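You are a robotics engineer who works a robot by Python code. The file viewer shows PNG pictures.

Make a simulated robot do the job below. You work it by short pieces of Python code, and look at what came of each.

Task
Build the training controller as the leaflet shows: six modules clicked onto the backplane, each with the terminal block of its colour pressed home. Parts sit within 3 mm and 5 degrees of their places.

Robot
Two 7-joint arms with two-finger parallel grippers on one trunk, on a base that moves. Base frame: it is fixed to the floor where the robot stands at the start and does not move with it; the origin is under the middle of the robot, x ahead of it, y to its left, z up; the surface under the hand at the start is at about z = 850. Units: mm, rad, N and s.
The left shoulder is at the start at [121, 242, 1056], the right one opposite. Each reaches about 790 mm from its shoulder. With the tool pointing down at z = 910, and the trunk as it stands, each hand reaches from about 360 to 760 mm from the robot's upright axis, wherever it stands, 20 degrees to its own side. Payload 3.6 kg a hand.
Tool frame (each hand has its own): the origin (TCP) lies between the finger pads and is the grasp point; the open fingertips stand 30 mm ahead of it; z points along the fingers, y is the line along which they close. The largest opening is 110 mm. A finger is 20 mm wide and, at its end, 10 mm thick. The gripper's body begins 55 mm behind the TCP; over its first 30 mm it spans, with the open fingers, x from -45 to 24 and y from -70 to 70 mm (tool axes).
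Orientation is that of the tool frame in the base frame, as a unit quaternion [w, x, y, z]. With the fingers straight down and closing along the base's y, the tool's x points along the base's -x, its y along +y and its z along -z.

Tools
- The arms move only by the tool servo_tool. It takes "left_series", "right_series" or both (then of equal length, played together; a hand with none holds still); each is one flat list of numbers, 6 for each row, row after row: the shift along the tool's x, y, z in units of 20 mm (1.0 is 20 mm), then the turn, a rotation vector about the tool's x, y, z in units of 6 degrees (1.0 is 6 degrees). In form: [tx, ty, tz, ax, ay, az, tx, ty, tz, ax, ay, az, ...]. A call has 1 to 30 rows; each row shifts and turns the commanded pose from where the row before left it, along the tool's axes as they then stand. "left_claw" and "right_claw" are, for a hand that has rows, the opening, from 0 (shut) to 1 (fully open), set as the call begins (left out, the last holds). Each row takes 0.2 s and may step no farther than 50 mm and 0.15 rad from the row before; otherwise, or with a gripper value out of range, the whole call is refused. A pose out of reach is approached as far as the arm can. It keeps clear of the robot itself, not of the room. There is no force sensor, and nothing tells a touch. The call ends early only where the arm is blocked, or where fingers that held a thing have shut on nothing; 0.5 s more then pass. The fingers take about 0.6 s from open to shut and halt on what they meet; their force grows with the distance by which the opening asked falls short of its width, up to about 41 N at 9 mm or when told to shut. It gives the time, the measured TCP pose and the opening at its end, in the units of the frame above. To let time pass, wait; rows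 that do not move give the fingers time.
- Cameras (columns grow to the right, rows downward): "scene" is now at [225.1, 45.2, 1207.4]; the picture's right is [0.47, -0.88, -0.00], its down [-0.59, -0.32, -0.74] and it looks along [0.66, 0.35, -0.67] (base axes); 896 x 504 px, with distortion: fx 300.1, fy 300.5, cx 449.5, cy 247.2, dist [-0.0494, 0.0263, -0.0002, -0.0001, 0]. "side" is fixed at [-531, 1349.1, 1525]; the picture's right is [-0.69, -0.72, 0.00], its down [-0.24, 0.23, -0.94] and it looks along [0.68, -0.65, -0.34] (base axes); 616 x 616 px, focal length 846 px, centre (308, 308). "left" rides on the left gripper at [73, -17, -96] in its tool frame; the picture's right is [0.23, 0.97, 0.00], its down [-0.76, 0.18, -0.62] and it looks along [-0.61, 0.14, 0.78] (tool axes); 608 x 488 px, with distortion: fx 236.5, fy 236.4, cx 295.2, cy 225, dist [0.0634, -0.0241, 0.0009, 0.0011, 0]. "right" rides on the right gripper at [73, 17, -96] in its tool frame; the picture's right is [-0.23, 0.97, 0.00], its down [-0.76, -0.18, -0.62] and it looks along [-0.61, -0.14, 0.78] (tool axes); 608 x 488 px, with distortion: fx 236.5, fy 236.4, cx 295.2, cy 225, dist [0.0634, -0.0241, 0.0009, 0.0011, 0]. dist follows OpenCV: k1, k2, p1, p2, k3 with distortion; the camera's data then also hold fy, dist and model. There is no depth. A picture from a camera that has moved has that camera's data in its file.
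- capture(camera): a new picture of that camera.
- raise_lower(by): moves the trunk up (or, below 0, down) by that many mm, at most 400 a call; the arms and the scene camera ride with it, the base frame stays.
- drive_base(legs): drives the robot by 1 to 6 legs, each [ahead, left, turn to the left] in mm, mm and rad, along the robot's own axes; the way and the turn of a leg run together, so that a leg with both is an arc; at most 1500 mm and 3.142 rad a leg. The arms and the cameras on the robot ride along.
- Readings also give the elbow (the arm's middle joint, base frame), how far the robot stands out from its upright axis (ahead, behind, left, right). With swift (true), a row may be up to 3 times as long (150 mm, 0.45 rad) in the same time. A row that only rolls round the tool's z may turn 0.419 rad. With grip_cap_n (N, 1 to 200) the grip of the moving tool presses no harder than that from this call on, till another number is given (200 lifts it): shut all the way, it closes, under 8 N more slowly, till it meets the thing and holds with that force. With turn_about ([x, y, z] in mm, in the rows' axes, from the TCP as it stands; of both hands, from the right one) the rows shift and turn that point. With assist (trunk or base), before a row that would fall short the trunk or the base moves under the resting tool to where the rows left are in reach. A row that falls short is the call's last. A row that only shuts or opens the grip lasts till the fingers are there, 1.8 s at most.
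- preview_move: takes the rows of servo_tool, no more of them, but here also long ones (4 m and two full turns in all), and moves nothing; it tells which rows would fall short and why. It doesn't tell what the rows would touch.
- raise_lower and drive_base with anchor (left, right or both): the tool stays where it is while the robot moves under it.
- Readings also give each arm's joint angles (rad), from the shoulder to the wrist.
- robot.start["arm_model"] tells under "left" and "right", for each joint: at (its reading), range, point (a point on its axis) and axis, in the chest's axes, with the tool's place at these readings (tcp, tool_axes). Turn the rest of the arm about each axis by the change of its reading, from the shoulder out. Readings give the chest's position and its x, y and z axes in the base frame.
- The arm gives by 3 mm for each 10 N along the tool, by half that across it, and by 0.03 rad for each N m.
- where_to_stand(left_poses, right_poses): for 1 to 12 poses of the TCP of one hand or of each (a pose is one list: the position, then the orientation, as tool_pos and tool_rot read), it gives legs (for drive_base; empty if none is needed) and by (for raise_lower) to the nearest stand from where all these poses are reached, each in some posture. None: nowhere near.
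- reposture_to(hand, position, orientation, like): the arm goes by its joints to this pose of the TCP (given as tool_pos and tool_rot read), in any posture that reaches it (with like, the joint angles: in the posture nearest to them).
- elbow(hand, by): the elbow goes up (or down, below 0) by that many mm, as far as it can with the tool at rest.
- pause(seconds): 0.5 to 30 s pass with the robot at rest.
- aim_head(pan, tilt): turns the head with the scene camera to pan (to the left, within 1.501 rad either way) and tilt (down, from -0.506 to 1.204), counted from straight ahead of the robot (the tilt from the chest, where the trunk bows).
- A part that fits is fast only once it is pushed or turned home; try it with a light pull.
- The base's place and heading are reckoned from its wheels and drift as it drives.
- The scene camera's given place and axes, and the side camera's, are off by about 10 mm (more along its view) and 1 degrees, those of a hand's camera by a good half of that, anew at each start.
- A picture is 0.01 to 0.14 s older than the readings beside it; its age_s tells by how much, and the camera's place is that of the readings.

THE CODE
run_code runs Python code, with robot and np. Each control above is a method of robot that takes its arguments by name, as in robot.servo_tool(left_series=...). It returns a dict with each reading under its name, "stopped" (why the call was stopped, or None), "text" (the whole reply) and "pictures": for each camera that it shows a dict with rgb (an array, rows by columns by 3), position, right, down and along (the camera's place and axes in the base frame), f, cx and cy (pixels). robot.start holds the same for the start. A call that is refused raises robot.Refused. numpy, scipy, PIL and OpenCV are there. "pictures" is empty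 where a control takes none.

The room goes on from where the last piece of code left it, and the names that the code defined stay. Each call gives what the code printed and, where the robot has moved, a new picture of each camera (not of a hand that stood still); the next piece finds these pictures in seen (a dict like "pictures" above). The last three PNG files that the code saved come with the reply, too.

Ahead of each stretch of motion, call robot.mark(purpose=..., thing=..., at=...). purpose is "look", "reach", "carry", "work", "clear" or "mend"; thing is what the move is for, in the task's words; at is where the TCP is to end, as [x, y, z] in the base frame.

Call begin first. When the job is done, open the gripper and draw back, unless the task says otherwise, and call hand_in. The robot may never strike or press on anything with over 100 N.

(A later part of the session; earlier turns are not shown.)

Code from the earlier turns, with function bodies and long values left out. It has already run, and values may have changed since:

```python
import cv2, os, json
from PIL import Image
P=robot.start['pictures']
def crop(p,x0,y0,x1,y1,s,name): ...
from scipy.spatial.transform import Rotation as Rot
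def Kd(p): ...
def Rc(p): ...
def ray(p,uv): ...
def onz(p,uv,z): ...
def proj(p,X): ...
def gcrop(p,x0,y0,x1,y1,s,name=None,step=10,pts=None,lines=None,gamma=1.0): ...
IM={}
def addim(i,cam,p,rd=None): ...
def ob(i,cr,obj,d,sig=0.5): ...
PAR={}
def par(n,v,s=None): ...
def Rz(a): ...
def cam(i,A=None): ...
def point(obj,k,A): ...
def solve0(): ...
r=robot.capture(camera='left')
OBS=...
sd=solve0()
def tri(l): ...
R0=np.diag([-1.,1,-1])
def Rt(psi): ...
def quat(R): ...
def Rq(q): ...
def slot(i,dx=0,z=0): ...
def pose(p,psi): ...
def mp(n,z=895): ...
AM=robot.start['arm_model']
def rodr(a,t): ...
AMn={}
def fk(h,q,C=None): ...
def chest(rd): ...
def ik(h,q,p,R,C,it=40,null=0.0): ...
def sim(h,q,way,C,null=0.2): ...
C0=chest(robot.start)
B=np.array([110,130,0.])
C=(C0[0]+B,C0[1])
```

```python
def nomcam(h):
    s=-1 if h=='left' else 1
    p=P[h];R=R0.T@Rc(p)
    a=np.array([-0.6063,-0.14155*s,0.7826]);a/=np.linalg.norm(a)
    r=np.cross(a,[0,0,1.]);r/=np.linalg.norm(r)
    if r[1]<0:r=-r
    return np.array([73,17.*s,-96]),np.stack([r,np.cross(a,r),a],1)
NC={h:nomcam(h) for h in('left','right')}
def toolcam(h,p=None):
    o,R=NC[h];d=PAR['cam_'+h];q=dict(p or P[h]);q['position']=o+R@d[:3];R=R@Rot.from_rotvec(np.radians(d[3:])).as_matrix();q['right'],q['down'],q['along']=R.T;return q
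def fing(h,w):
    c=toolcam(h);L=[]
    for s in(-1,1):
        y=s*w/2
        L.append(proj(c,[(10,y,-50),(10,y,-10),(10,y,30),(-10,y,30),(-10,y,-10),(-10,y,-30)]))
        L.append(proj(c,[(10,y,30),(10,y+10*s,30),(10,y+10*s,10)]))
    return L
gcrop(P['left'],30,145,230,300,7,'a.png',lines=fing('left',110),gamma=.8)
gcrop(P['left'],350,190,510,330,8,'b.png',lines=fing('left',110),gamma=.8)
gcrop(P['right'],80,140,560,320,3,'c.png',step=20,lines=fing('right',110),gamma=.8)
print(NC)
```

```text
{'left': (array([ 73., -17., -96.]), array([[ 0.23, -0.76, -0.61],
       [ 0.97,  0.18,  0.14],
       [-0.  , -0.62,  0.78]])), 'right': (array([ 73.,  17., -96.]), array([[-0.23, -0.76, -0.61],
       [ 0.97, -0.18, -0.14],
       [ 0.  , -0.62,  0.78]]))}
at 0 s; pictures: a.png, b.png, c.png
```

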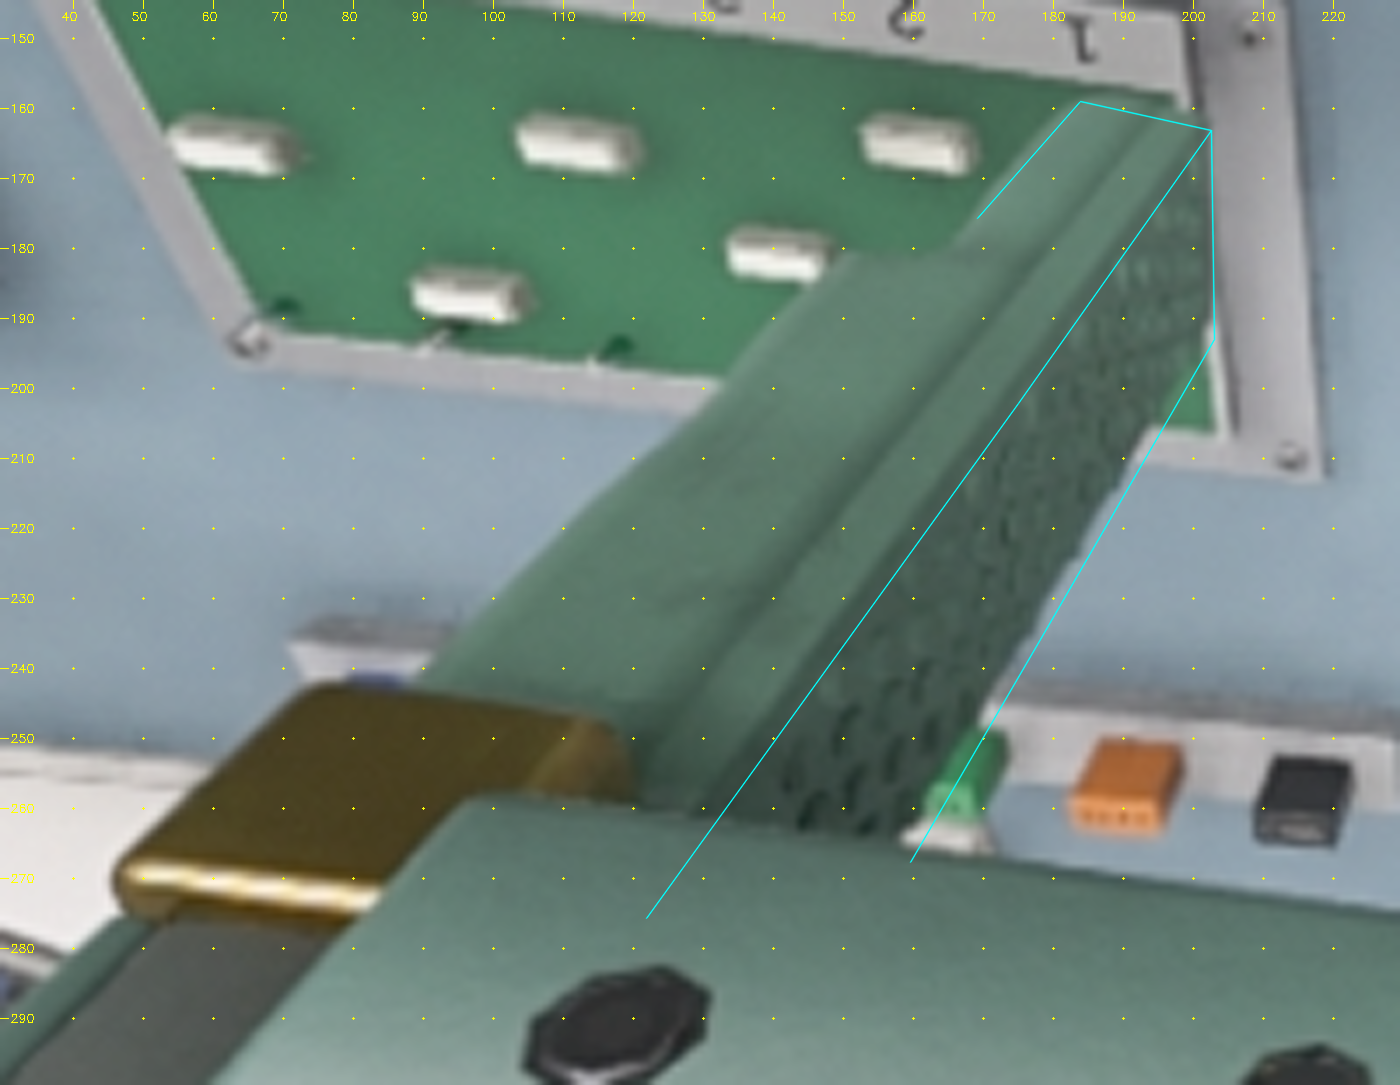

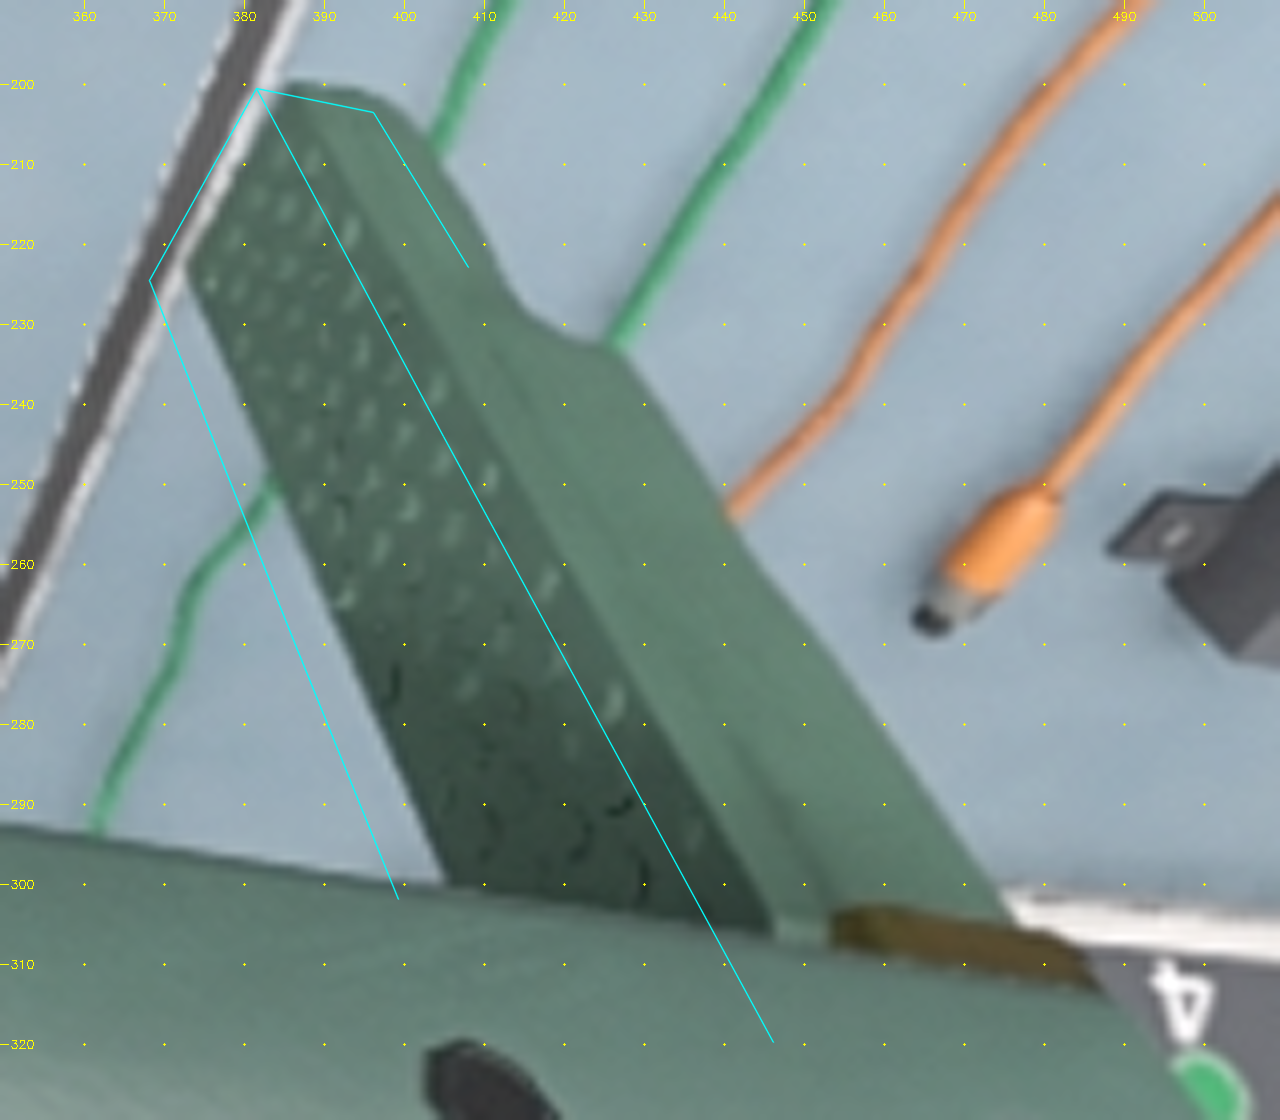

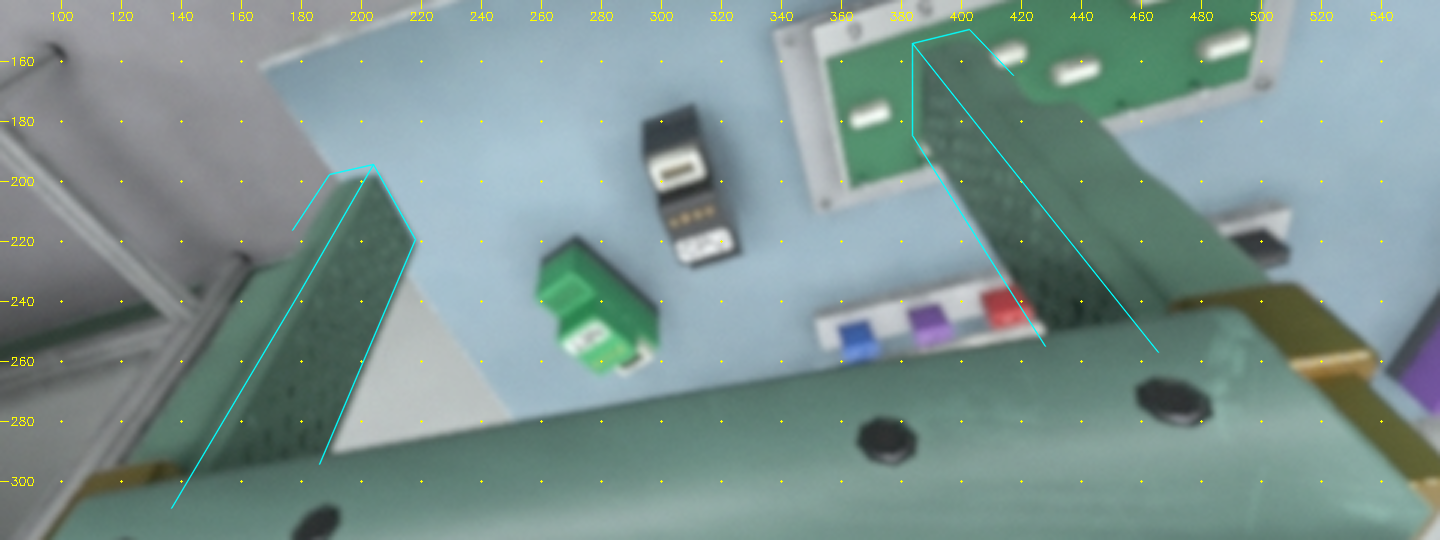

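```python
gcrop(P['right'],370,140,530,290,7,'a.png',gamma=.7)
gcrop(P['right'],100,190,240,340,7,'b.png',gamma=.7)
def blob(p,u,v,r=18,th=55):
    g=p['rgb'][v-r:v+r,u-r:u+r].astype(float)
    m=((g[...,1]-g[...,0])<12).astype(np.uint8)
    n,l,st,c=cv2.connectedComponentsWithStats(m);j=1+np.argmax(st[1:,4]);return c[j]+[u-r,v-r],st[j,4]
SC={'left':[blob(P['left'],*q) for q in[(118,292),(216,303),(412,328),(482,339)]],'right':[blob(P['right'],*q) for q in[(116,327),(185,316),(375,287),(471,274)]]}
print(SC)
```

```text
{'left': [(array([117.49, 292.05]), np.int32(344)), (array([215.45, 302.98]), np.int32(269)), (array([411.3 , 328.65]), np.int32(191)), (array([482.12, 338.78]), np.int32(161))], 'right': [(array([115.62, 327.61]), np.int32(100)), (array([184.58, 315.98]), np.int32(120)), (array([375.32, 286.76]), np.int32(185)), (array([470.48, 273.56]), np.int32(232))]}
at 0 s; pictures: a.png, b.png
```

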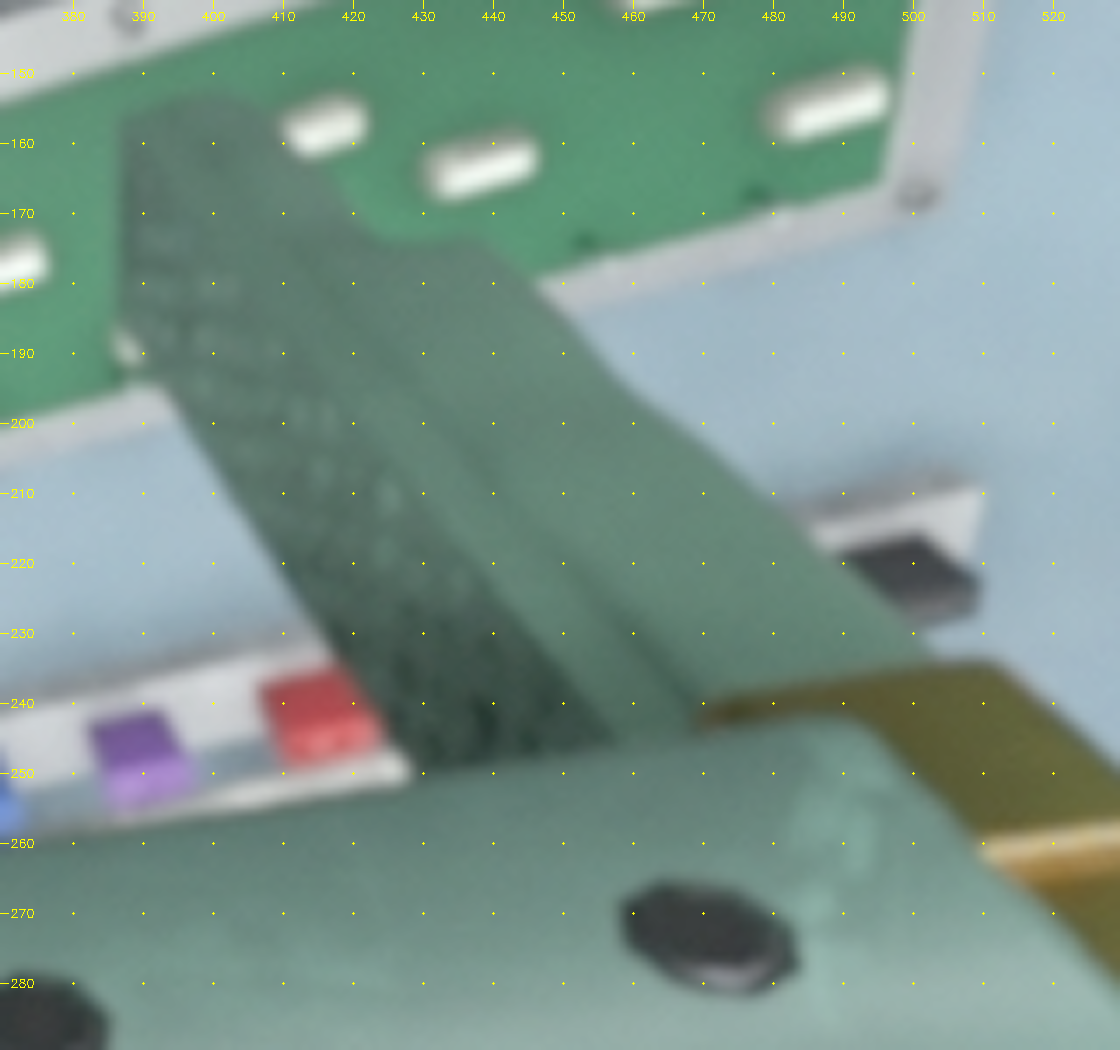

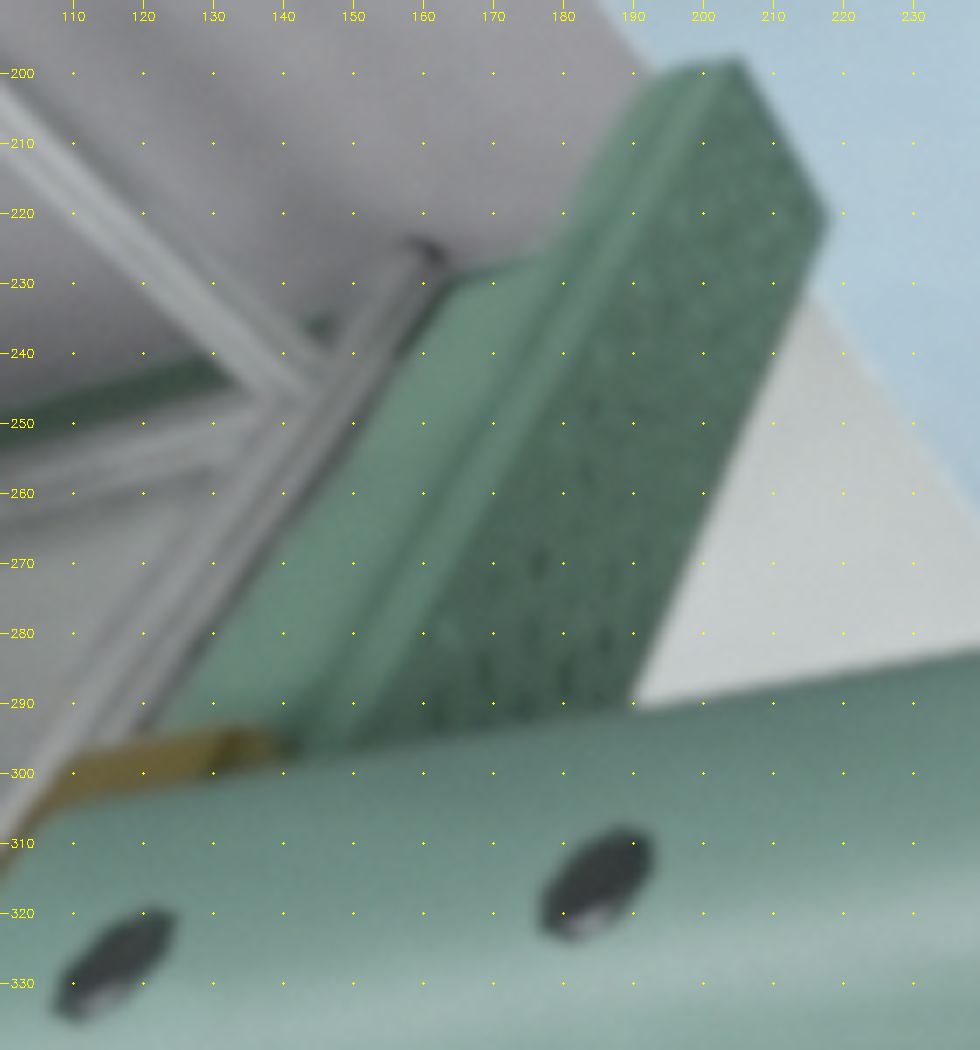

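```python
lib=r'''
GD=dict(zt=(849,5),L=(89.4,2),W=(35,1),H1=(43,2),H2=(65,2),Ln=(42.5,2),Wn=(35,1),hb=(10,2),lx0=(-19,2),lx1=(-5,2),lw=(30,2),
 sx=(34,2),sox=(15,2),soy=(28,2),sh=(52,2),six=(7,2),siy=(20,2),
 pL=(92,2),pW=(218,3),pH=(15,2),ux0=(-60,3),ux1=(48,3),uW=(222,3),uH=(14.5,2),fx0=(-64,3),fx1=(64,3),fW=(262,3),fH=(5,2),cx0=(-58,2),cx1=(58,2),cy=(124,2),cz=(6,2),
 rL=(31,3),rW=(301,3),rH=(12,2),kx=(12,2),ky=(22,2),kh=(25.5,2),fw=(10,.5),fz=(30,.4),fy=(55,.2),gx=(24,3),gz=(-65,10),gy1=(20,10),gy2=(40,10))
GN=list(GD);G0=np.array([GD[n][0] for n in GN],float);GS=np.array([GD[n][1] for n in GN],float);ND=len(GN)
class S: pass
g=S()
for j,n in enumerate(GN): setattr(g,n,np.eye(ND+1)[j])
ONE=np.eye(ND+1)[ND];Z0=0*ONE
def gv(n): return X['G'][GN.index(n)]
def Gv(): return np.r_[X['G'],1]
def P3(x,y,z): return np.stack([x,y,z])
def rect(x0,x1,y0,y1,z,tag):
    c=[P3(x0,y0,z),P3(x1,y0,z),P3(x1,y1,z),P3(x0,y1,z)];return [(c[j],c[(j+1)%4],tag) for j in range(4)]
def verts(x0,x1,y0,y1,z0,z1,tag): return [(P3(x,y,z0),P3(x,y,z1),tag) for x in(x0,x1) for y in(y0,y1)]
def box(x0,x1,w,z0,z1): return (P3(x0,-w/2,z0),P3(x1,w/2,z1))
def bedges(b,tag,bottom=True):
    (x0,y0,z0),(x1,y1,z1)=b
    return rect(x0,x1,y0,y1,z1,tag)+verts(x0,x1,y0,y1,z0,z1,tag+'v')+(rect(x0,x1,y0,y1,z0,tag+'b') if bottom else [])
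def modgeo(s):
    b=box(-g.L/2,g.L/2,g.W,Z0,g.H1);n=box(-g.Ln/2,g.Ln/2,g.Wn,g.H1-2*ONE,g.H2);k=box(s*g.sx-g.sox/2,s*g.sx+g.sox/2,g.soy,g.H1-2*ONE,g.sh)
    E=verts(-g.L/2,g.L/2,-g.W/2,g.W/2,Z0,g.H1,'bodyv')+rect(-g.L/2,g.L/2,-g.W/2,g.W/2,Z0,'bodyb')+rect(-g.L/2,g.L/2,-g.W/2,g.W/2,g.hb,'base')
    for a in(-1,1):
        E.append((P3(a*g.L/2,-g.W/2,g.H1),P3(a*g.L/2,g.W/2,g.H1),'body'))
        for c in(-1,1): E.append((P3(a*g.L/2,c*g.W/2,g.H1),P3(a*g.Ln/2,c*g.W/2,g.H1),'body'))
    E+=bedges(box(-g.Ln/2,g.Ln/2,g.Wn,g.H1,g.H2),'nose',False)+bedges(box(s*g.sx-g.sox/2,s*g.sx+g.sox/2,g.soy,g.H1,g.sh),'sock')
    E+=rect(g.lx0,g.lx1,-g.lw/2,g.lw/2,g.H2+.2*ONE,'label')+rect(s*g.sx-g.six/2,s*g.sx+g.six/2,-g.siy/2,g.siy/2,g.sh,'hole')
    return dict(E=E,B=[b,n,k])
HX=[16,-27.5,5.3,-16.6,26.5,-5.4]
GEO=dict(mf=modgeo(-1),mb=modgeo(1))
_u=box(g.ux0,g.ux1,g.uW,g.fH,g.uH);_f=box(g.fx0,g.fx1,g.fW,Z0,g.fH)
GEO['bp']=dict(E=rect(-g.pL/2,g.pL/2,-g.pW/2,g.pW/2,g.pH,'pcb')+[e for j,e in enumerate(rect(g.ux0,g.ux1,-g.uW/2,g.uW/2,g.uH,'up')) if j==3]+rect(g.fx0,g.fx1,-g.fW/2,g.fW/2,g.fH,'fl'),
  B=[_u,_f]+[(P3((HX[i]-5)*ONE,((2.5-i)*36-12)*ONE,g.pH),P3((HX[i]+5)*ONE,((2.5-i)*36+12)*ONE,g.pH+10*ONE)) for i in range(6)]+[(P3(34*ONE,((2.5-i)*36-13)*ONE,g.pH),P3(40*ONE,((2.5-i)*36-7)*ONE,g.pH+13*ONE)) for i in range(6)])
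_r=box(-g.rL/2,g.rL/2,g.rW,Z0,g.rH);GEO['rack']=dict(E=bedges(_r,'rack',False),B=[_r])
_k=box(-g.kx/2,g.kx/2,g.ky,Z0,g.kh);GEO['blk']=dict(E=bedges(_k,'blk'),B=[_k])
KIND=dict(red='mf',blue='mf',purple='mf',black='mb',orange='mb',green='mb')
def kind(o):
    b=o.split('@')[0]
    return KIND.get(b) or ('blk' if b[0]=='k' else b)
def rv(v): return Rot.from_rotvec(np.radians(v)).as_matrix()
def opose(o):
    v=X[o];return np.array([v[0],v[1],v[2]+gv('zt')]),rv([v[3],v[4],0])@Rz(v[5])
def setp(n,v,s,m=None):
    X[n]=np.array(v,float);PR[n]=(np.array(v if m is None else m,float),np.broadcast_to(np.array(s,float),X[n].shape).copy())
def stand(k):
    s=X['st%d'%k];return np.array([s[0],s[1],0]),Rz(s[2])
def cam(i):
    p=IM[i];d=X['cam_'+p['cam']]
    R=p['R']@rv(d[3:]);o=np.array(p['position'])+p['R']@d[:3]
    if p.get('e'):
        e=X[p['e']];o=o+e[:3];R=rv(e[3:])@R
    if p.get('st') is not None:
        t,Q=stand(p['st']);o=Q@o+t;R=Q@R
    q=dict(p);q['position']=o;q['right'],q['down'],q['along']=R.T;return q
def hit(o,v,tmax,c,R,lo,hi):
    oo=R.T@(o-c);vv=v@R;vv=np.where(abs(vv)<1e-9,1e-9,vv)
    t0=(lo-oo)/vv;t1=(hi-oo)/vv
    a=np.minimum(t0,t1).max(1);b=np.maximum(t0,t1).min(1)
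    return (a<b)&(a<tmax)&(b>0)&(a>0)
def occl(i):
    p=IM[i];Gq=Gv();L=[]
    for o in p['objs']:
        c,R=opose(o)
        for lo,hi in GEO[kind(o)]['B']: L.append((c,R,lo@Gq+.15,hi@Gq-.15))
    rd=p['rd'];t,Q=stand(p['rst']);caps=[]
    for h in('left','right'):
        c=Q@np.array(rd[h+'_tool_pos'])+t;R=Q@Rq(rd[h+'_tool_rot']);w=rd[h+'_grip_width']/2;m=1.5 if p['cam']==h else 4
        for s in(-1,1):
            for th,z0,z1 in((11,5,30),(19,-55,7)):
                y=sorted([s*(w-m*.7),s*(w+th+m)]);L.append((c,R,np.array([-10-m,y[0],z0]),np.array([10+m,y[1],z1+m])))
        if p['cam']!=h:
            L.append((c,R,np.array([-48,-75,-200.]),np.array([28,75,-52.])));L.append((c,R,np.array([20,-40,-135.]),np.array([100,40,-80.])))
            ps=fk(h,rd[h+'_joint angles'],chest(rd))[2]@Q.T+t
            for a,b in((1,3),(3,5)): caps+=[ps[a]+(ps[b]-ps[a])*s for s in np.linspace(0,1,12)]
    return L,caps
def visible(i,Xw,oc=None):
    c=cam(i);o=c['position'];v=Xw-o;d=np.linalg.norm(v,axis=1);v=v/d[:,None]
    ok=v@c['along']>0.45;L,caps=oc or occl(i)
    for cc,R,lo,hi in L: ok&=~hit(o,v,d-.1,cc,R,lo,hi)
    for s in caps:
        t=v@(s-o);ok&=~((t>0)&(t<d)&(np.linalg.norm(s-o)**2-t*t<52**2))
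    uv=proj(c,Xw);H,W=c['rgb'].shape[:2]
    ok&=(uv[:,0]>5)&(uv[:,0]<W-6)&(uv[:,1]>5)&(uv[:,1]<H-6)
    if c['cam']=='left': ok&=uv[:,1]<258+(uv[:,0]-100)*.134-3
    if c['cam']=='right': ok&=uv[:,1]<291-(uv[:,0]-190)*.167-4
    return ok,uv
from scipy.ndimage import map_coordinates,gaussian_filter1d
def samples(i,o,sp=3.0):
    c=cam(i);t,R=opose(o);Gq=Gv();M=[];D=[];T=[]
    for a,b,tag in GEO[kind(o)]['E']:
        A=R@(a@Gq)+t;B=R@(b@Gq)+t
        if min((A-c['position'])@c['along'],(B-c['position'])@c['along'])<5: n=80;l=300
        else:
            u=proj(c,[A,B]);l=min(np.linalg.norm(u[0]-u[1]),400);n=min(int((l-3)/sp),50)
        if n<1: continue
        for s in (2+(np.arange(n)+.5)/n*(l-4))/l: M.append(a+(b-a)*s);D.append((B-A)/np.linalg.norm(B-A));T.append(tag)
    if not M: return None
    M=np.array(M);D=np.array(D);Xw=(M@Gq)@R.T+t
    ok,uv=visible(i,Xw);tg=proj(c,Xw+.1*D)-uv;tg/=np.linalg.norm(tg,axis=1)[:,None]
    return M[ok],uv[ok],tg[ok],np.array(T)[ok]
def detect(i,o,r=2.0,th=5,sig=0.6):
    EB.pop((i,o),None);s=samples(i,o)
    if s is None or len(s[0])==0: return 0
    M,uv,tg,T=s;n=np.c_[-tg[:,1],tg[:,0]]
    ss=np.arange(-r-1.5,r+1.51,.25);im=IM[i]['rgb'].astype(np.float32)
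    pts=uv[:,None,None,:]+n[:,None,None,:]*ss[None,:,None,None]+tg[:,None,None,:]*np.array([-1,0,1.])[None,None,:,None]
    pr=np.stack([map_coordinates(im[...,k],[pts[...,1],pts[...,0]],order=1,mode='nearest').mean(2) for k in range(3)],-1)
    gr=np.linalg.norm(gaussian_filter1d(pr,2.2,axis=1,order=1,mode='nearest'),axis=2)*4
    pk=(gr[:,1:-1]>=gr[:,:-2])&(gr[:,1:-1]>gr[:,2:])&(abs(ss[1:-1])<=r)
    sc=np.where(pk,gr[:,1:-1]*np.exp(-.5*(ss[1:-1]/r)**2),0);j=sc.argmax(1)+1;a=np.arange(len(j))
    y0,y1,y2=gr[a,j-1],gr[a,j],gr[a,j+1];ok=(sc.max(1)>0)&(y1>th)
    d=ss[j]+.25*.5*(y0-y2)/np.minimum(y0-2*y1+y2,-1e-6)
    if ok.sum()<3: return 0
    sg=sig*np.sqrt(1+(20/np.maximum(y1,1))**2)
    EB[(i,o)]=(M[ok],(uv+n*d[:,None])[ok],n[ok],sg[ok],T[ok]);return ok.sum()
def addpts(i,o,Ms,uvs,sig):
    Ms=np.repeat(np.array(Ms),2,0);uvs=np.repeat(np.array(uvs,float),2,0);n=np.tile(np.eye(2),(len(Ms)//2,1))
    PB[(i,o)]=(Ms,uvs,n,np.repeat(np.broadcast_to(sig,len(Ms)//2),2),None)
def block(i,o,b,jac=True):
    M,uv,n,sg=b[:4];c=cam(i);p=IM[i]
    t,R=(np.zeros(3),np.eye(3)) if o.startswith('tool') else opose(o)
    Xw=(M@Gv())@R.T+t;u=proj(c,Xw);r=((u-uv)*n).sum(1)/sg
    if not jac: return r
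    gq=np.stack([((proj(c,Xw+e*.01)-u)*n).sum(1)/sg/.01 for e in np.eye(3)],1);k=np.pi/180
    J={'G':np.einsum('na,nad->nd',gq@R,M[:,:,:ND])}
    if not o.startswith('tool'):
        J['G'][:,0]+=gq[:,2];J[o]=np.c_[gq,np.cross(Xw-t,gq)*k]
    cr=-np.cross(Xw-c['position'],gq)*k;Q=Rc(c)
    J['cam_'+p['cam']]=np.c_[-gq@Q,cr@Q]
    if p.get('e'): J[p['e']]=np.c_[-gq,cr]
    if p.get('st') is not None: J['st%d'%p['st']]=np.c_[-gq[:,:2],-np.cross(Xw-stand(p['st'])[0],gq)[:,2]*k]
    return r,J
SD={}
def solve(it=4,free=None,ims=None):
    names=[n for n in X if free is None or n in free];ix={};N=0
    for n in names: ix[n]=np.arange(N,N+len(X[n]));N+=len(X[n])
    for _ in range(it):
        H=np.zeros((N,N));bb=np.zeros(N);tot=[]
        for (i,o),b in list(PB.items())+list(EB.items()):
            if ims is not None and i not in ims: continue
            r,J=block(i,o,b);ks=[k for k in J if k in ix]
            if not ks: continue
            w=1/(1+(r/1.0)**2) if b[4] is not None else 1/np.sqrt(1+(r/2)**2)
            A=np.concatenate([J[k] for k in ks],1);id_=np.concatenate([ix[k] for k in ks])
            H[np.ix_(id_,id_)]+=A.T@(A*w[:,None]);bb[id_]+=A.T@(w*r);tot.append(r)
        for n in names:
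            m,s=PR[n];H[ix[n],ix[n]]+=1/s**2;bb[ix[n]]+=(X[n]-m)/s**2
        C=np.linalg.inv(H);d=-C@bb
        for n in names: X[n]=X[n]+d[ix[n]]
    for n in names: SD[n]=np.sqrt(np.diag(C))[ix[n]]
    return np.median(abs(np.concatenate(tot)))
def show(i,name,objs=None,win=None,s=None,gamma=.8,marks=False,pad=12):
    p=IM[i];U=[]
    for o in (objs or p['objs']):
        q=samples(i,o,2.0)
        if q is not None and len(q[1]): U.append(q[1])
    U=np.concatenate(U);H,W=p['rgb'].shape[:2]
    if win is None: win=(max(int(U[:,0].min())-pad,0),max(int(U[:,1].min())-pad,0),min(int(U[:,0].max())+pad,W),min(int(U[:,1].max())+pad,H))
    x0,y0,x1,y1=win;s=s or max(1,min(1400//(x1-x0),1000//(y1-y0),10))
    c=gcrop(p,x0,y0,x1,y1,s,step=20 if s>=3 else 50,gamma=gamma)
    f=lambda q:(int(round((q[0]-x0+.5)*s-.5)),int(round((q[1]-y0+.5)*s-.5)))
    for q in U: cv2.circle(c,f(q),1,(0,255,255),-1)
    if marks:
        for (j,o),b in EB.items():
            if j==i:
                for q in b[1]: cv2.circle(c,f(q),1,(255,0,255),-1)
    Image.fromarray(c).save(name);print(name,i,'crop',(x0,y0,s))
def pg(): print({n:round(float(v),2) for n,v in zip(GN,X['G'])})
def rel(o,ref='bp'):
    t,R=opose(o);t0,R0_=opose(ref);return np.r_[R0_.T@(t-t0),np.degrees(Rot.from_matrix(R0_.T@R).as_rotvec())]
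'''
open('lib.py','w').write(lib);exec(lib)
X={};PR={};PB={};EB={}
setp('G',G0,GS)
for c,s in(('scene',1),('side',1),('left',.55),('right',.55)): setp('cam_'+c,PAR['cam_'+c],np.array([7,7,10,.7,.7,.7])*s,np.zeros(6))
TAB=[50,50,.01,.01,.01,20]
for n in list(KIND)+['bp']: setp(n,[PAR[n][0],PAR[n][1],0,0,0,PAR[n][2]],TAB)
t,R=opose('bp');q=R@[170.2,0.4,0]+t;setp('rack',[q[0],q[1],0,0,0,5.45],TAB)
KN=['kblack','korange','kgreen','kred','kpurple','kblue']
for j,n in enumerate(KN):
    q=R@[170.2,125.5-50*j,0]+t;setp(n,[q[0],q[1],12,0,0,5.45],[5,5,.5,.01,.01,3])
setp('st0',[0,0,0],1e-3)
WORLD=list(KIND)+['bp','rack']+KN
for k in P:
    p=IM[k+'0'];p.update(objs=list(WORLD),rst=0,st=None if k=='side' else 0,e=None if k=='side' else 'e_'+k+'0')
    if p['e']: setp(p['e'],np.zeros(6),[.7,.7,.7,.1,.1,.1])
from collections import defaultdict
grp=defaultdict(list)
for i,o,k,uv,s in OBS:
    if o=='pt': continue
    sx=1 if k[1]=='B' else -1; sy=1 if k[2]=='L' else -1
    M={'p':P3(sx*g.pL/2,sy*g.pW/2,g.pH),'c':P3(g.cx1 if sx>0 else g.cx0,sy*g.cy,g.cz),'b':P3(sx*g.L/2,sy*g.W/2,Z0),'s':P3(sx*g.L/2,sy*g.W/2,g.H1),'t':P3(sx*g.Ln/2,sy*g.Wn/2,g.H2)}[k[0]]
    grp[(i,o)].append((M,uv,s*1.5))
for (i,o),l in grp.items(): addpts(i,o,[a[0] for a in l],[a[1] for a in l],np.array([a[2] for a in l]))
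def px(cr,q): return [cr[0]+(q[0]+.5)/cr[2]-.5,cr[1]+(q[1]+.5)/cr[2]-.5]
FO={'left':[(-1,(30,145,7),[(1206,120),(1208,325),(705,812),(907,830)]),(1,(350,190,8),[(281,82),(186,265),(775,930),(448,884)])],
    'right':[(1,(370,140,7),[(119,118),(119,322),(615,735),(407,765)]),(-1,(100,190,7),[(741,55),(831,216),(352,745),(633,708)])]}
for h in FO:
    q=dict(P[h]);q.update(cam=h,position=NC[h][0],R=NC[h][1]);IM['T'+h]=q
    Ms=[P3(g.gx,y,g.gz) for y in(-g.gy2,-g.gy1,g.gy1,g.gy2)];uv=[a[0] for a in SC[h]];Me=[];ue=[];ne=[]
    for s,cr,pts in FO[h]:
        for a,k in((1,0),(-1,1)):
            Ms.append(P3(a*g.fw,s*g.fy,g.fz));uv.append(px(cr,pts[k]))
            u=np.array(px(cr,pts[k+2]));d=u-uv[-1];d/=np.linalg.norm(d);Me.append(P3(a*g.fw,s*g.fy,(-45 if a>0 else -30)*ONE));ue.append(u);ne.append([-d[1],d[0]])
    addpts('T'+h,'tool',Ms,uv,np.array([.7]*4+[.5]*4));PB[('T'+h,'tool2')]=(np.array(Me),np.array(ue),np.array(ne),np.array([1.5,.7,1.5,.7]),None)
print(solve(5))
for r_ in(2,1.5,1.2):
    for k in P:
        for o in WORLD: detect(k+'0',o,r_)
    print(solve(4))
pg()
for n in X:
    if n!='G': print(n,X[n],SD[n])
for h in FO: print(block('T'+h,'tool',PB[('T'+h,'tool')],0),block('T'+h,'tool2',PB[('T'+h,'tool2')],0))
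show('scene0','a.png',['bp','black','green','rack']+KN);show('left0','b.png',['red','bp'])
```

```text
0.2589154348819799
0.25911461109209694
0.2185506683175432
0.20904028686349163
{'zt': 847.51, 'L': 89.42, 'W': 34.83, 'H1': 43.35, 'H2': 65.56, 'Ln': 43.1, 'Wn': 34.63, 'hb': 12.95, 'lx0': -18.24, 'lx1': -3.51, 'lw': 31.02, 'sx': 33.84, 'sox': 15.65, 'soy': 27.52, 'sh': 53.05, 'six': 7.76, 'siy': 20.0, 'pL': 91.87, 'pW': 217.7, 'pH': 15.38, 'ux0': -58.01, 'ux1': 48.0, 'uW': 222.0, 'uH': 10.06, 'fx0': -65.93, 'fx1': 65.47, 'fW': 263.34, 'fH': 5.06, 'cx0': -57.68, 'cx1': 57.9, 'cy': 123.98, 'cz': 6.36, 'rL': 32.7, 'rW': 300.76, 'rH': 13.04, 'kx': 13.8, 'ky': 23.05, 'kh': 24.85, 'fw': 9.38, 'fz': 29.95, 'fy': 55.06, 'gx': 23.29, 'gz': -63.2, 'gy1': 24.67, 'gy2': 44.9}
cam_scene [ 4.32 -0.34 10.66 -0.23  0.09  0.15] [1.16 1.08 1.09 0.11 0.14 0.12]
cam_side [-5.81  6.23 10.81 -0.13  0.47  0.1 ] [2.56 1.72 3.52 0.05 0.1  0.04]
cam_left [-0.52 -1.85 -0.29 -0.09  0.15  0.17] [0.26 0.38 0.64 0.11 0.1  0.08]
cam_right [ 0.09  1.69 -1.71  0.32  0.01  0.69] [0.25 0.38 0.64 0.11 0.1  0.08]
red [432.49 490.54   0.     0.     0.    64.24] [0.84 0.77 0.01 0.01 0.01 0.23]
blue [659.04 553.44  -0.     0.    -0.   193.89] [1.31 1.02 0.01 0.01 0.01 0.33]
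purple [781.74 542.09   0.     0.     0.    -5.04] [1.61 1.14 0.01 0.01 0.01 0.42]
black [514.22  34.9    0.     0.    -0.   187.48] [0.99 0.8  0.01 0.01 0.01 0.21]
orange [803.08 368.32  -0.    -0.     0.   -34.91] [1.66 1.04 0.01 0.01 0.01 0.44]
green [591.23 -47.14  -0.    -0.    -0.    26.3 ] [1.23 1.   0.01 0.01 0.01 0.26]
bp [487.08 234.09  -0.     0.    -0.     5.28] [0.87 0.6  0.01 0.01 0.01 0.1 ]
rack [656.16 249.72   0.    -0.     0.     5.23] [1.44 0.85 0.01 0.01 0.01 0.16]
kblack [645.21 374.45  12.08   0.    -0.     4.61] [1.29 0.86 0.43 0.01 0.01 2.58]
korange [650.27 324.28  12.01   0.    -0.     5.39] [1.52 1.   0.47 0.01 0.01 2.29]
kgreen [654.86 274.33  12.01   0.    -0.     4.77] [1.68 1.25 0.48 0.01 0.01 2.47]
kred [658.75 225.09  12.11   0.    -0.     5.95] [1.37 0.93 0.44 0.01 0.01 2.41]
kpurple [663.85 175.09  11.81   0.    -0.     6.55] [1.36 0.87 0.43 0.01 0.01 2.33]
kblue [668.15 125.2   11.94   0.    -0.     5.68] [1.41 0.88 0.44 0.01 0.01 2.21]
st0 [-0.  0.  0.] [0. 0. 0.]
e_scene0 [ 0.06 -0.02 -0.03 -0.    0.   -0.  ] [0.7 0.7 0.7 0.1 0.1 0.1]
e_right0 [ 0.5   0.2  -0.34  0.    0.05 -0.03] [0.6  0.64 0.59 0.08 0.09 0.09]
e_left0 [-0.67  0.07  0.47 -0.03 -0.02  0.02] [0.59 0.64 0.59 0.08 0.09 0.09]
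[ 0.19  0.38 -0.06  0.12 -0.18 -0.15 -0.27 -0.19  0.12  0.11  0.62 -0.54  1.53 -0.12 -0.84  0.62] [0.8  0.23 0.28 0.11]
[-0.38 -0.05 -0.16  0.1  -0.07 -0.26  0.18 -0.    0.09  0.08  0.01 -0.04  0.41 -0.07  0.87  0.33] [ 0.08  0.28 -0.29  0.74]
a.png scene0 crop (313, 176, 3)
b.png left0 crop (9, 106, 4)
at 0 s; pictures: a.png, b.png
```

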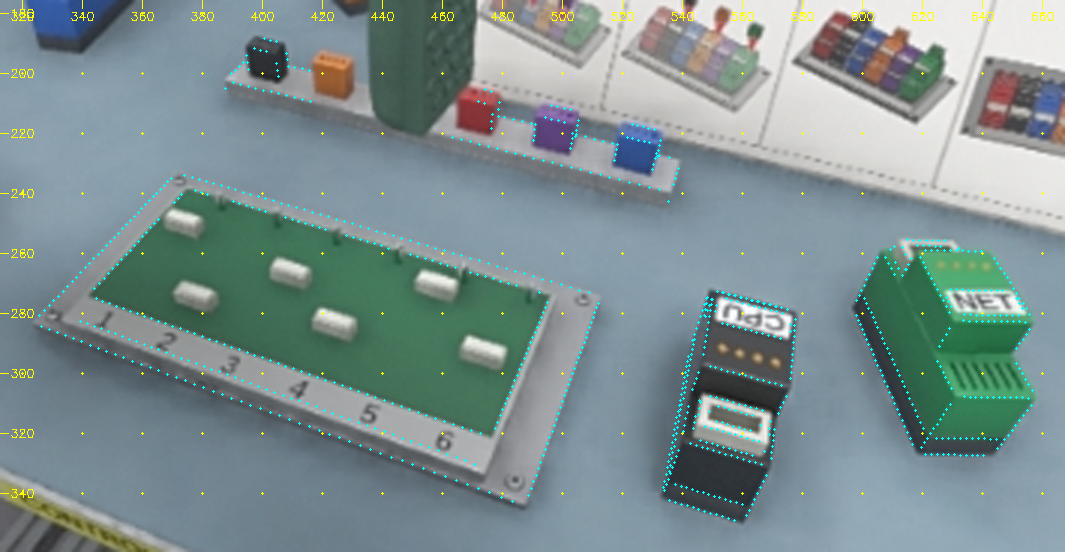

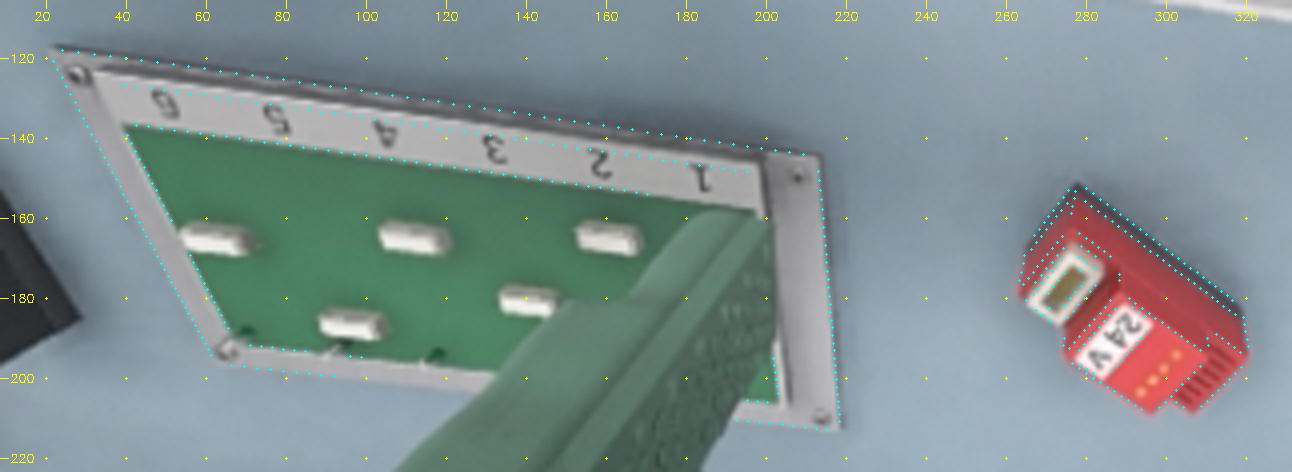

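```python
def setg(**k):
    for n,v in k.items():
        j=GN.index(n)
        if isinstance(v,tuple): PR['G'][1][j]=v[1];v=v[0]
        X['G'][j]=v;PR['G'][0][j]=v
t,R=opose('bp');print((onz(cam('left0'),[px((15,108,7),(120,108)),px((15,108,7),(1287,268))],862.7)-t)@R)
setg(ux0=(-63,1),uH=(15,.5))
for r_ in(1.5,1.2):
    for k in P: detect(k+'0','bp',r_)
    solve(3)
pg()
Ca=(C0[0]+[0,250,0],C0[1]);Cb=(C0[0]+[120,230,0],C0[1])
qL,e=ik('left',[2.0,0.8,-1.6,2.2,-1.95,1.8,0],np.array(mp('red',990)),Rt(154.2),Ca);print(qL,e,fk('left',qL,Ca)[2][3])
q=sim('left',qL,[('s',mp('red',990),154),('red',mp('red'),154),('s1',slot(1,0,60),95),('blue',mp('blue'),284),('s3',slot(3,0,60),95)],Ca)
q=sim('left',q,[('s',slot(3,120,200),95),('orange',mp('orange'),55),('s4',slot(4,0,60),95),('purple',mp('purple'),85),('s5',slot(5,0,60),95),('kblack',[645,374,900],5),('kblue',[668,125,900],5),('s1',slot(1,-34,110),5),('s6',slot(6,34,110),5)],Cb)
q=sim('right',robot.start['right_joint angles'],[('s',[345,295,1144],0),('black',mp('black'),-82),('s2',slot(2,0,60),-265)],Ca)
q=sim('right',q,[('s',slot(2,120,200),-265),('green',mp('green'),-244),('s6',slot(6,0,60),-265),('kblack',[645,374,900],5),('kblue',[668,125,900],5),('s1',slot(1,-34,110),5),('s6',slot(6,34,110),5)],Cb)
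q0=np.array(robot.start['left_joint angles'])
for s in np.linspace(0,1,9):
    a=fk('left',q0+(qL-q0)*s,Ca);print(a[0],a[1][:,2],a[2][3])
```

```text
[[ -64.37 -109.48   15.19]
 [ -65.04  113.17   15.19]]
{'zt': 847.71, 'L': 89.33, 'W': 34.84, 'H1': 43.33, 'H2': 65.52, 'Ln': 43.08, 'Wn': 34.61, 'hb': 12.94, 'lx0': -18.22, 'lx1': -3.53, 'lw': 31.0, 'sx': 33.82, 'sox': 15.63, 'soy': 27.51, 'sh': 53.01, 'six': 7.74, 'siy': 20.0, 'pL': 91.78, 'pW': 217.57, 'pH': 15.38, 'ux0': -64.14, 'ux1': 48.0, 'uW': 222.0, 'uH': 14.69, 'fx0': -65.9, 'fx1': 65.45, 'fW': 263.21, 'fH': 5.05, 'cx0': -57.63, 'cx1': 57.88, 'cy': 123.91, 'cz': 6.37, 'rL': 32.68, 'rW': 300.6, 'rH': 13.03, 'kx': 13.8, 'ky': 23.04, 'kh': 24.81, 'fw': 9.38, 'fz': 29.95, 'fy': 55.06, 'gx': 23.3, 'gz': -63.22, 'gy1': 24.66, 'gy2': 44.89}
[ 2.27  1.02 -1.61  2.16 -1.94  2.11 -0.02] 5.895846644133814e-07 [ 292.98  741.5  1130.37]
red         154 [ 2.06  1.05 -1.7   2.24 -2.06  1.87  0.13] err 0.0 elbow [ 296.  748. 1089.]
s1           95 [ 2.11  0.46 -1.73  1.9  -1.91  1.76 -0.62] err 0.0 elbow [ 404.  603. 1125.]
blue        284 [ 2.01  0.63 -1.76  1.09 -2.01  1.86  1.66] err 0.0 elbow [ 386.  653. 1090.]
s3           95 [ 2.14  0.22 -1.76  1.71 -1.83  1.69 -0.56] err 0.0 elbow [ 419.  533. 1137.]
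orange       55 [ 2.03  0.2  -1.89  0.81 -1.81  1.79 -2.17] err 0.0 elbow [ 548.  505. 1100.]
s4           95 [ 2.07  0.19 -1.61  2.06 -1.93  1.77 -0.17] err 0.0 elbow [ 544.  501. 1122.]
purple       85 [ 2.06  0.62 -1.88  1.06 -1.89  1.79 -1.82] err 0.0 elbow [ 505.  631. 1102.]
s5           95 [ 2.07  0.07 -1.61  1.94 -1.93  1.77 -0.18] err 0.0 elbow [ 546.  465. 1122.]
kblack        5 [ 2.19  0.59 -1.89  1.8  -1.83  1.66 -2.41] err 0.0 elbow [ 502.  622. 1136.]
kblue         5 [ 2.07 -0.2  -1.8   1.02 -1.78  1.75 -2.41] err 0.0 elbow [ 534.  380. 1114.]
s1            5 [ 2.26  0.53 -1.55  2.41 -1.72  1.77 -1.74] err 0.0 elbow [ 500.  605. 1168.]
s6            5 [ 2.24 -0.01 -1.64  1.68 -1.74  1.76 -1.93] err 0.0 elbow [ 529.  438. 1170.]
black       -82 [ 2.09  0.82 -1.78  1.9  -1.99  1.8  -1.21] err 0.0 elbow [ 349. -200. 1105.]
s2         -265 [ 2.    0.1  -1.6   1.6  -2.03  1.88  2.37] err 0.0 elbow [ 430.    4. 1101.]
green      -244 [ 2.15  1.06 -1.82  2.08 -2.02  1.82  1.54] err 0.0 elbow [ 410. -271. 1100.]
s6         -265 [ 2.    0.52 -1.55  2.28 -2.02  1.9   2.63] err 0.0 elbow [ 521. -143. 1097.]
kblack        5 [ 2.08 -0.32 -1.8   0.95 -1.77  1.76 -2.55] err 0.0 elbow [ 521.  113. 1112.]
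kblue         5 [ 2.16  0.44 -1.88  1.65 -1.81  1.66 -2.59] err 0.0 elbow [ 522. -121. 1135.]
s1            5 [ 2.25 -0.09 -1.55  1.87 -1.73  1.73 -1.82] err 0.0 elbow [ 523.   44. 1176.]
s6            5 [ 2.28  0.51 -1.69  2.12 -1.75  1.76 -2.2 ] err 0.0 elbow [ 502. -138. 1170.]
[ 322.73  718.43 1124.11] [ 0.  0. -1.] [ 392.12  458.59 1206.97]
[ 207.07  710.65 1179.67] [-0.19  0.07 -0.98] [ 390.68  499.86 1212.77]
[ 124.    645.05 1223.52] [-0.35  0.01 -0.94] [ 385.82  538.58 1214.24]
[  96.73  547.72 1248.09] [-0.42 -0.14 -0.9 ] [ 378.47  575.2  1211.24]
[ 129.88  452.86 1247.32] [-0.37 -0.29 -0.88] [ 368.93  610.39 1203.69]
[ 208.58  390.94 1218.03] [-0.23 -0.36 -0.9 ] [ 356.74  644.78 1191.56]
[ 304.69  379.18 1161.16] [-0.09 -0.33 -0.94] [ 340.87  678.53 1175.  ]
[ 387.11  417.74 1082.15] [-0.   -0.19 -0.98] [ 320.02  711.16 1154.37]
[431.5  492.17 990.  ] [ 0. -0. -1.] [ 292.98  741.5  1130.37]
at 0 s; pictures: none, as the robot has not moved
```

```python
robot.mark(purpose='reach',thing='red module (stand in front of the backplane)',at=[324.6,718.2,1122.9])
RD=robot.drive_base(legs=[[0,250,0]]);print(RD['text'])
RD=robot.aim_head(pan=0.05,tilt=0.9);print(RD['text']);print(RD['pictures'].keys())
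```

```text
t: 2.3
left_tool_pos: [327.0, 714.1, 1123.8]
left_tool_rot: [0.0, 0.002, 1.0, 0.0]
left_grip_width: 110.2
left_joint angles: [2.32, -0.188, 1.105, 1.888, 0.003, 2.424, 0.297]
left_elbow: [393.8, 455.9, 1206.7]
right_tool_pos: [346.2, 291.0, 1144.8]
right_tool_rot: [-0.001, 0.003, 1.0, 0.001]
right_grip_width: 110.0
right_joint angles: [2.588, 0.08, -1.389, 1.611, -1.566, 2.15, -2.224]
right_elbow: [346.4, 8.2, 1269.9]
trunk travel left (down, up): [-174.0, 589.0]
robot x, y, heading: [2.7, 247.9, -0.011]
stands out: [468.0, 271.0, 539.0, 305.0]
chest position: [102.6, 245.9, 1061.2]
chest axes: [[0.9592, -0.005, -0.2826], [0.005, 1.0, -0.0005], [0.2826, -0.0009, 0.9593]]
head pan, tilt: [0.494, 0.731]
t: 3.6
left_tool_pos: [327.6, 713.2, 1123.0]
left_tool_rot: [0.0, 0.002, 1.0, 0.0]
left_grip_width: 110.2
left_joint angles: [2.32, -0.188, 1.105, 1.888, 0.003, 2.424, 0.297]
left_elbow: [394.5, 451.6, 1205.1]
right_tool_pos: [346.8, 288.2, 1144.9]
right_tool_rot: [-0.001, 0.003, 1.0, 0.001]
right_grip_width: 110.0
right_joint angles: [2.588, 0.08, -1.389, 1.609, -1.566, 2.15, -2.224]
right_elbow: [347.9, 7.5, 1269.7]
trunk travel left (down, up): [-174.0, 589.0]
robot x, y, heading: [2.7, 247.5, -0.011]
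stands out: [468.0, 271.0, 539.0, 305.0]
chest position: [101.4, 244.7, 1061.7]
chest axes: [[0.9592, -0.0051, -0.2825], [0.0052, 1.0, -0.0001], [0.2825, -0.0014, 0.9593]]
head pan, tilt: [0.051, 0.901]
dict_keys([])
at 4 s; pictures: scene, right, left, side
```

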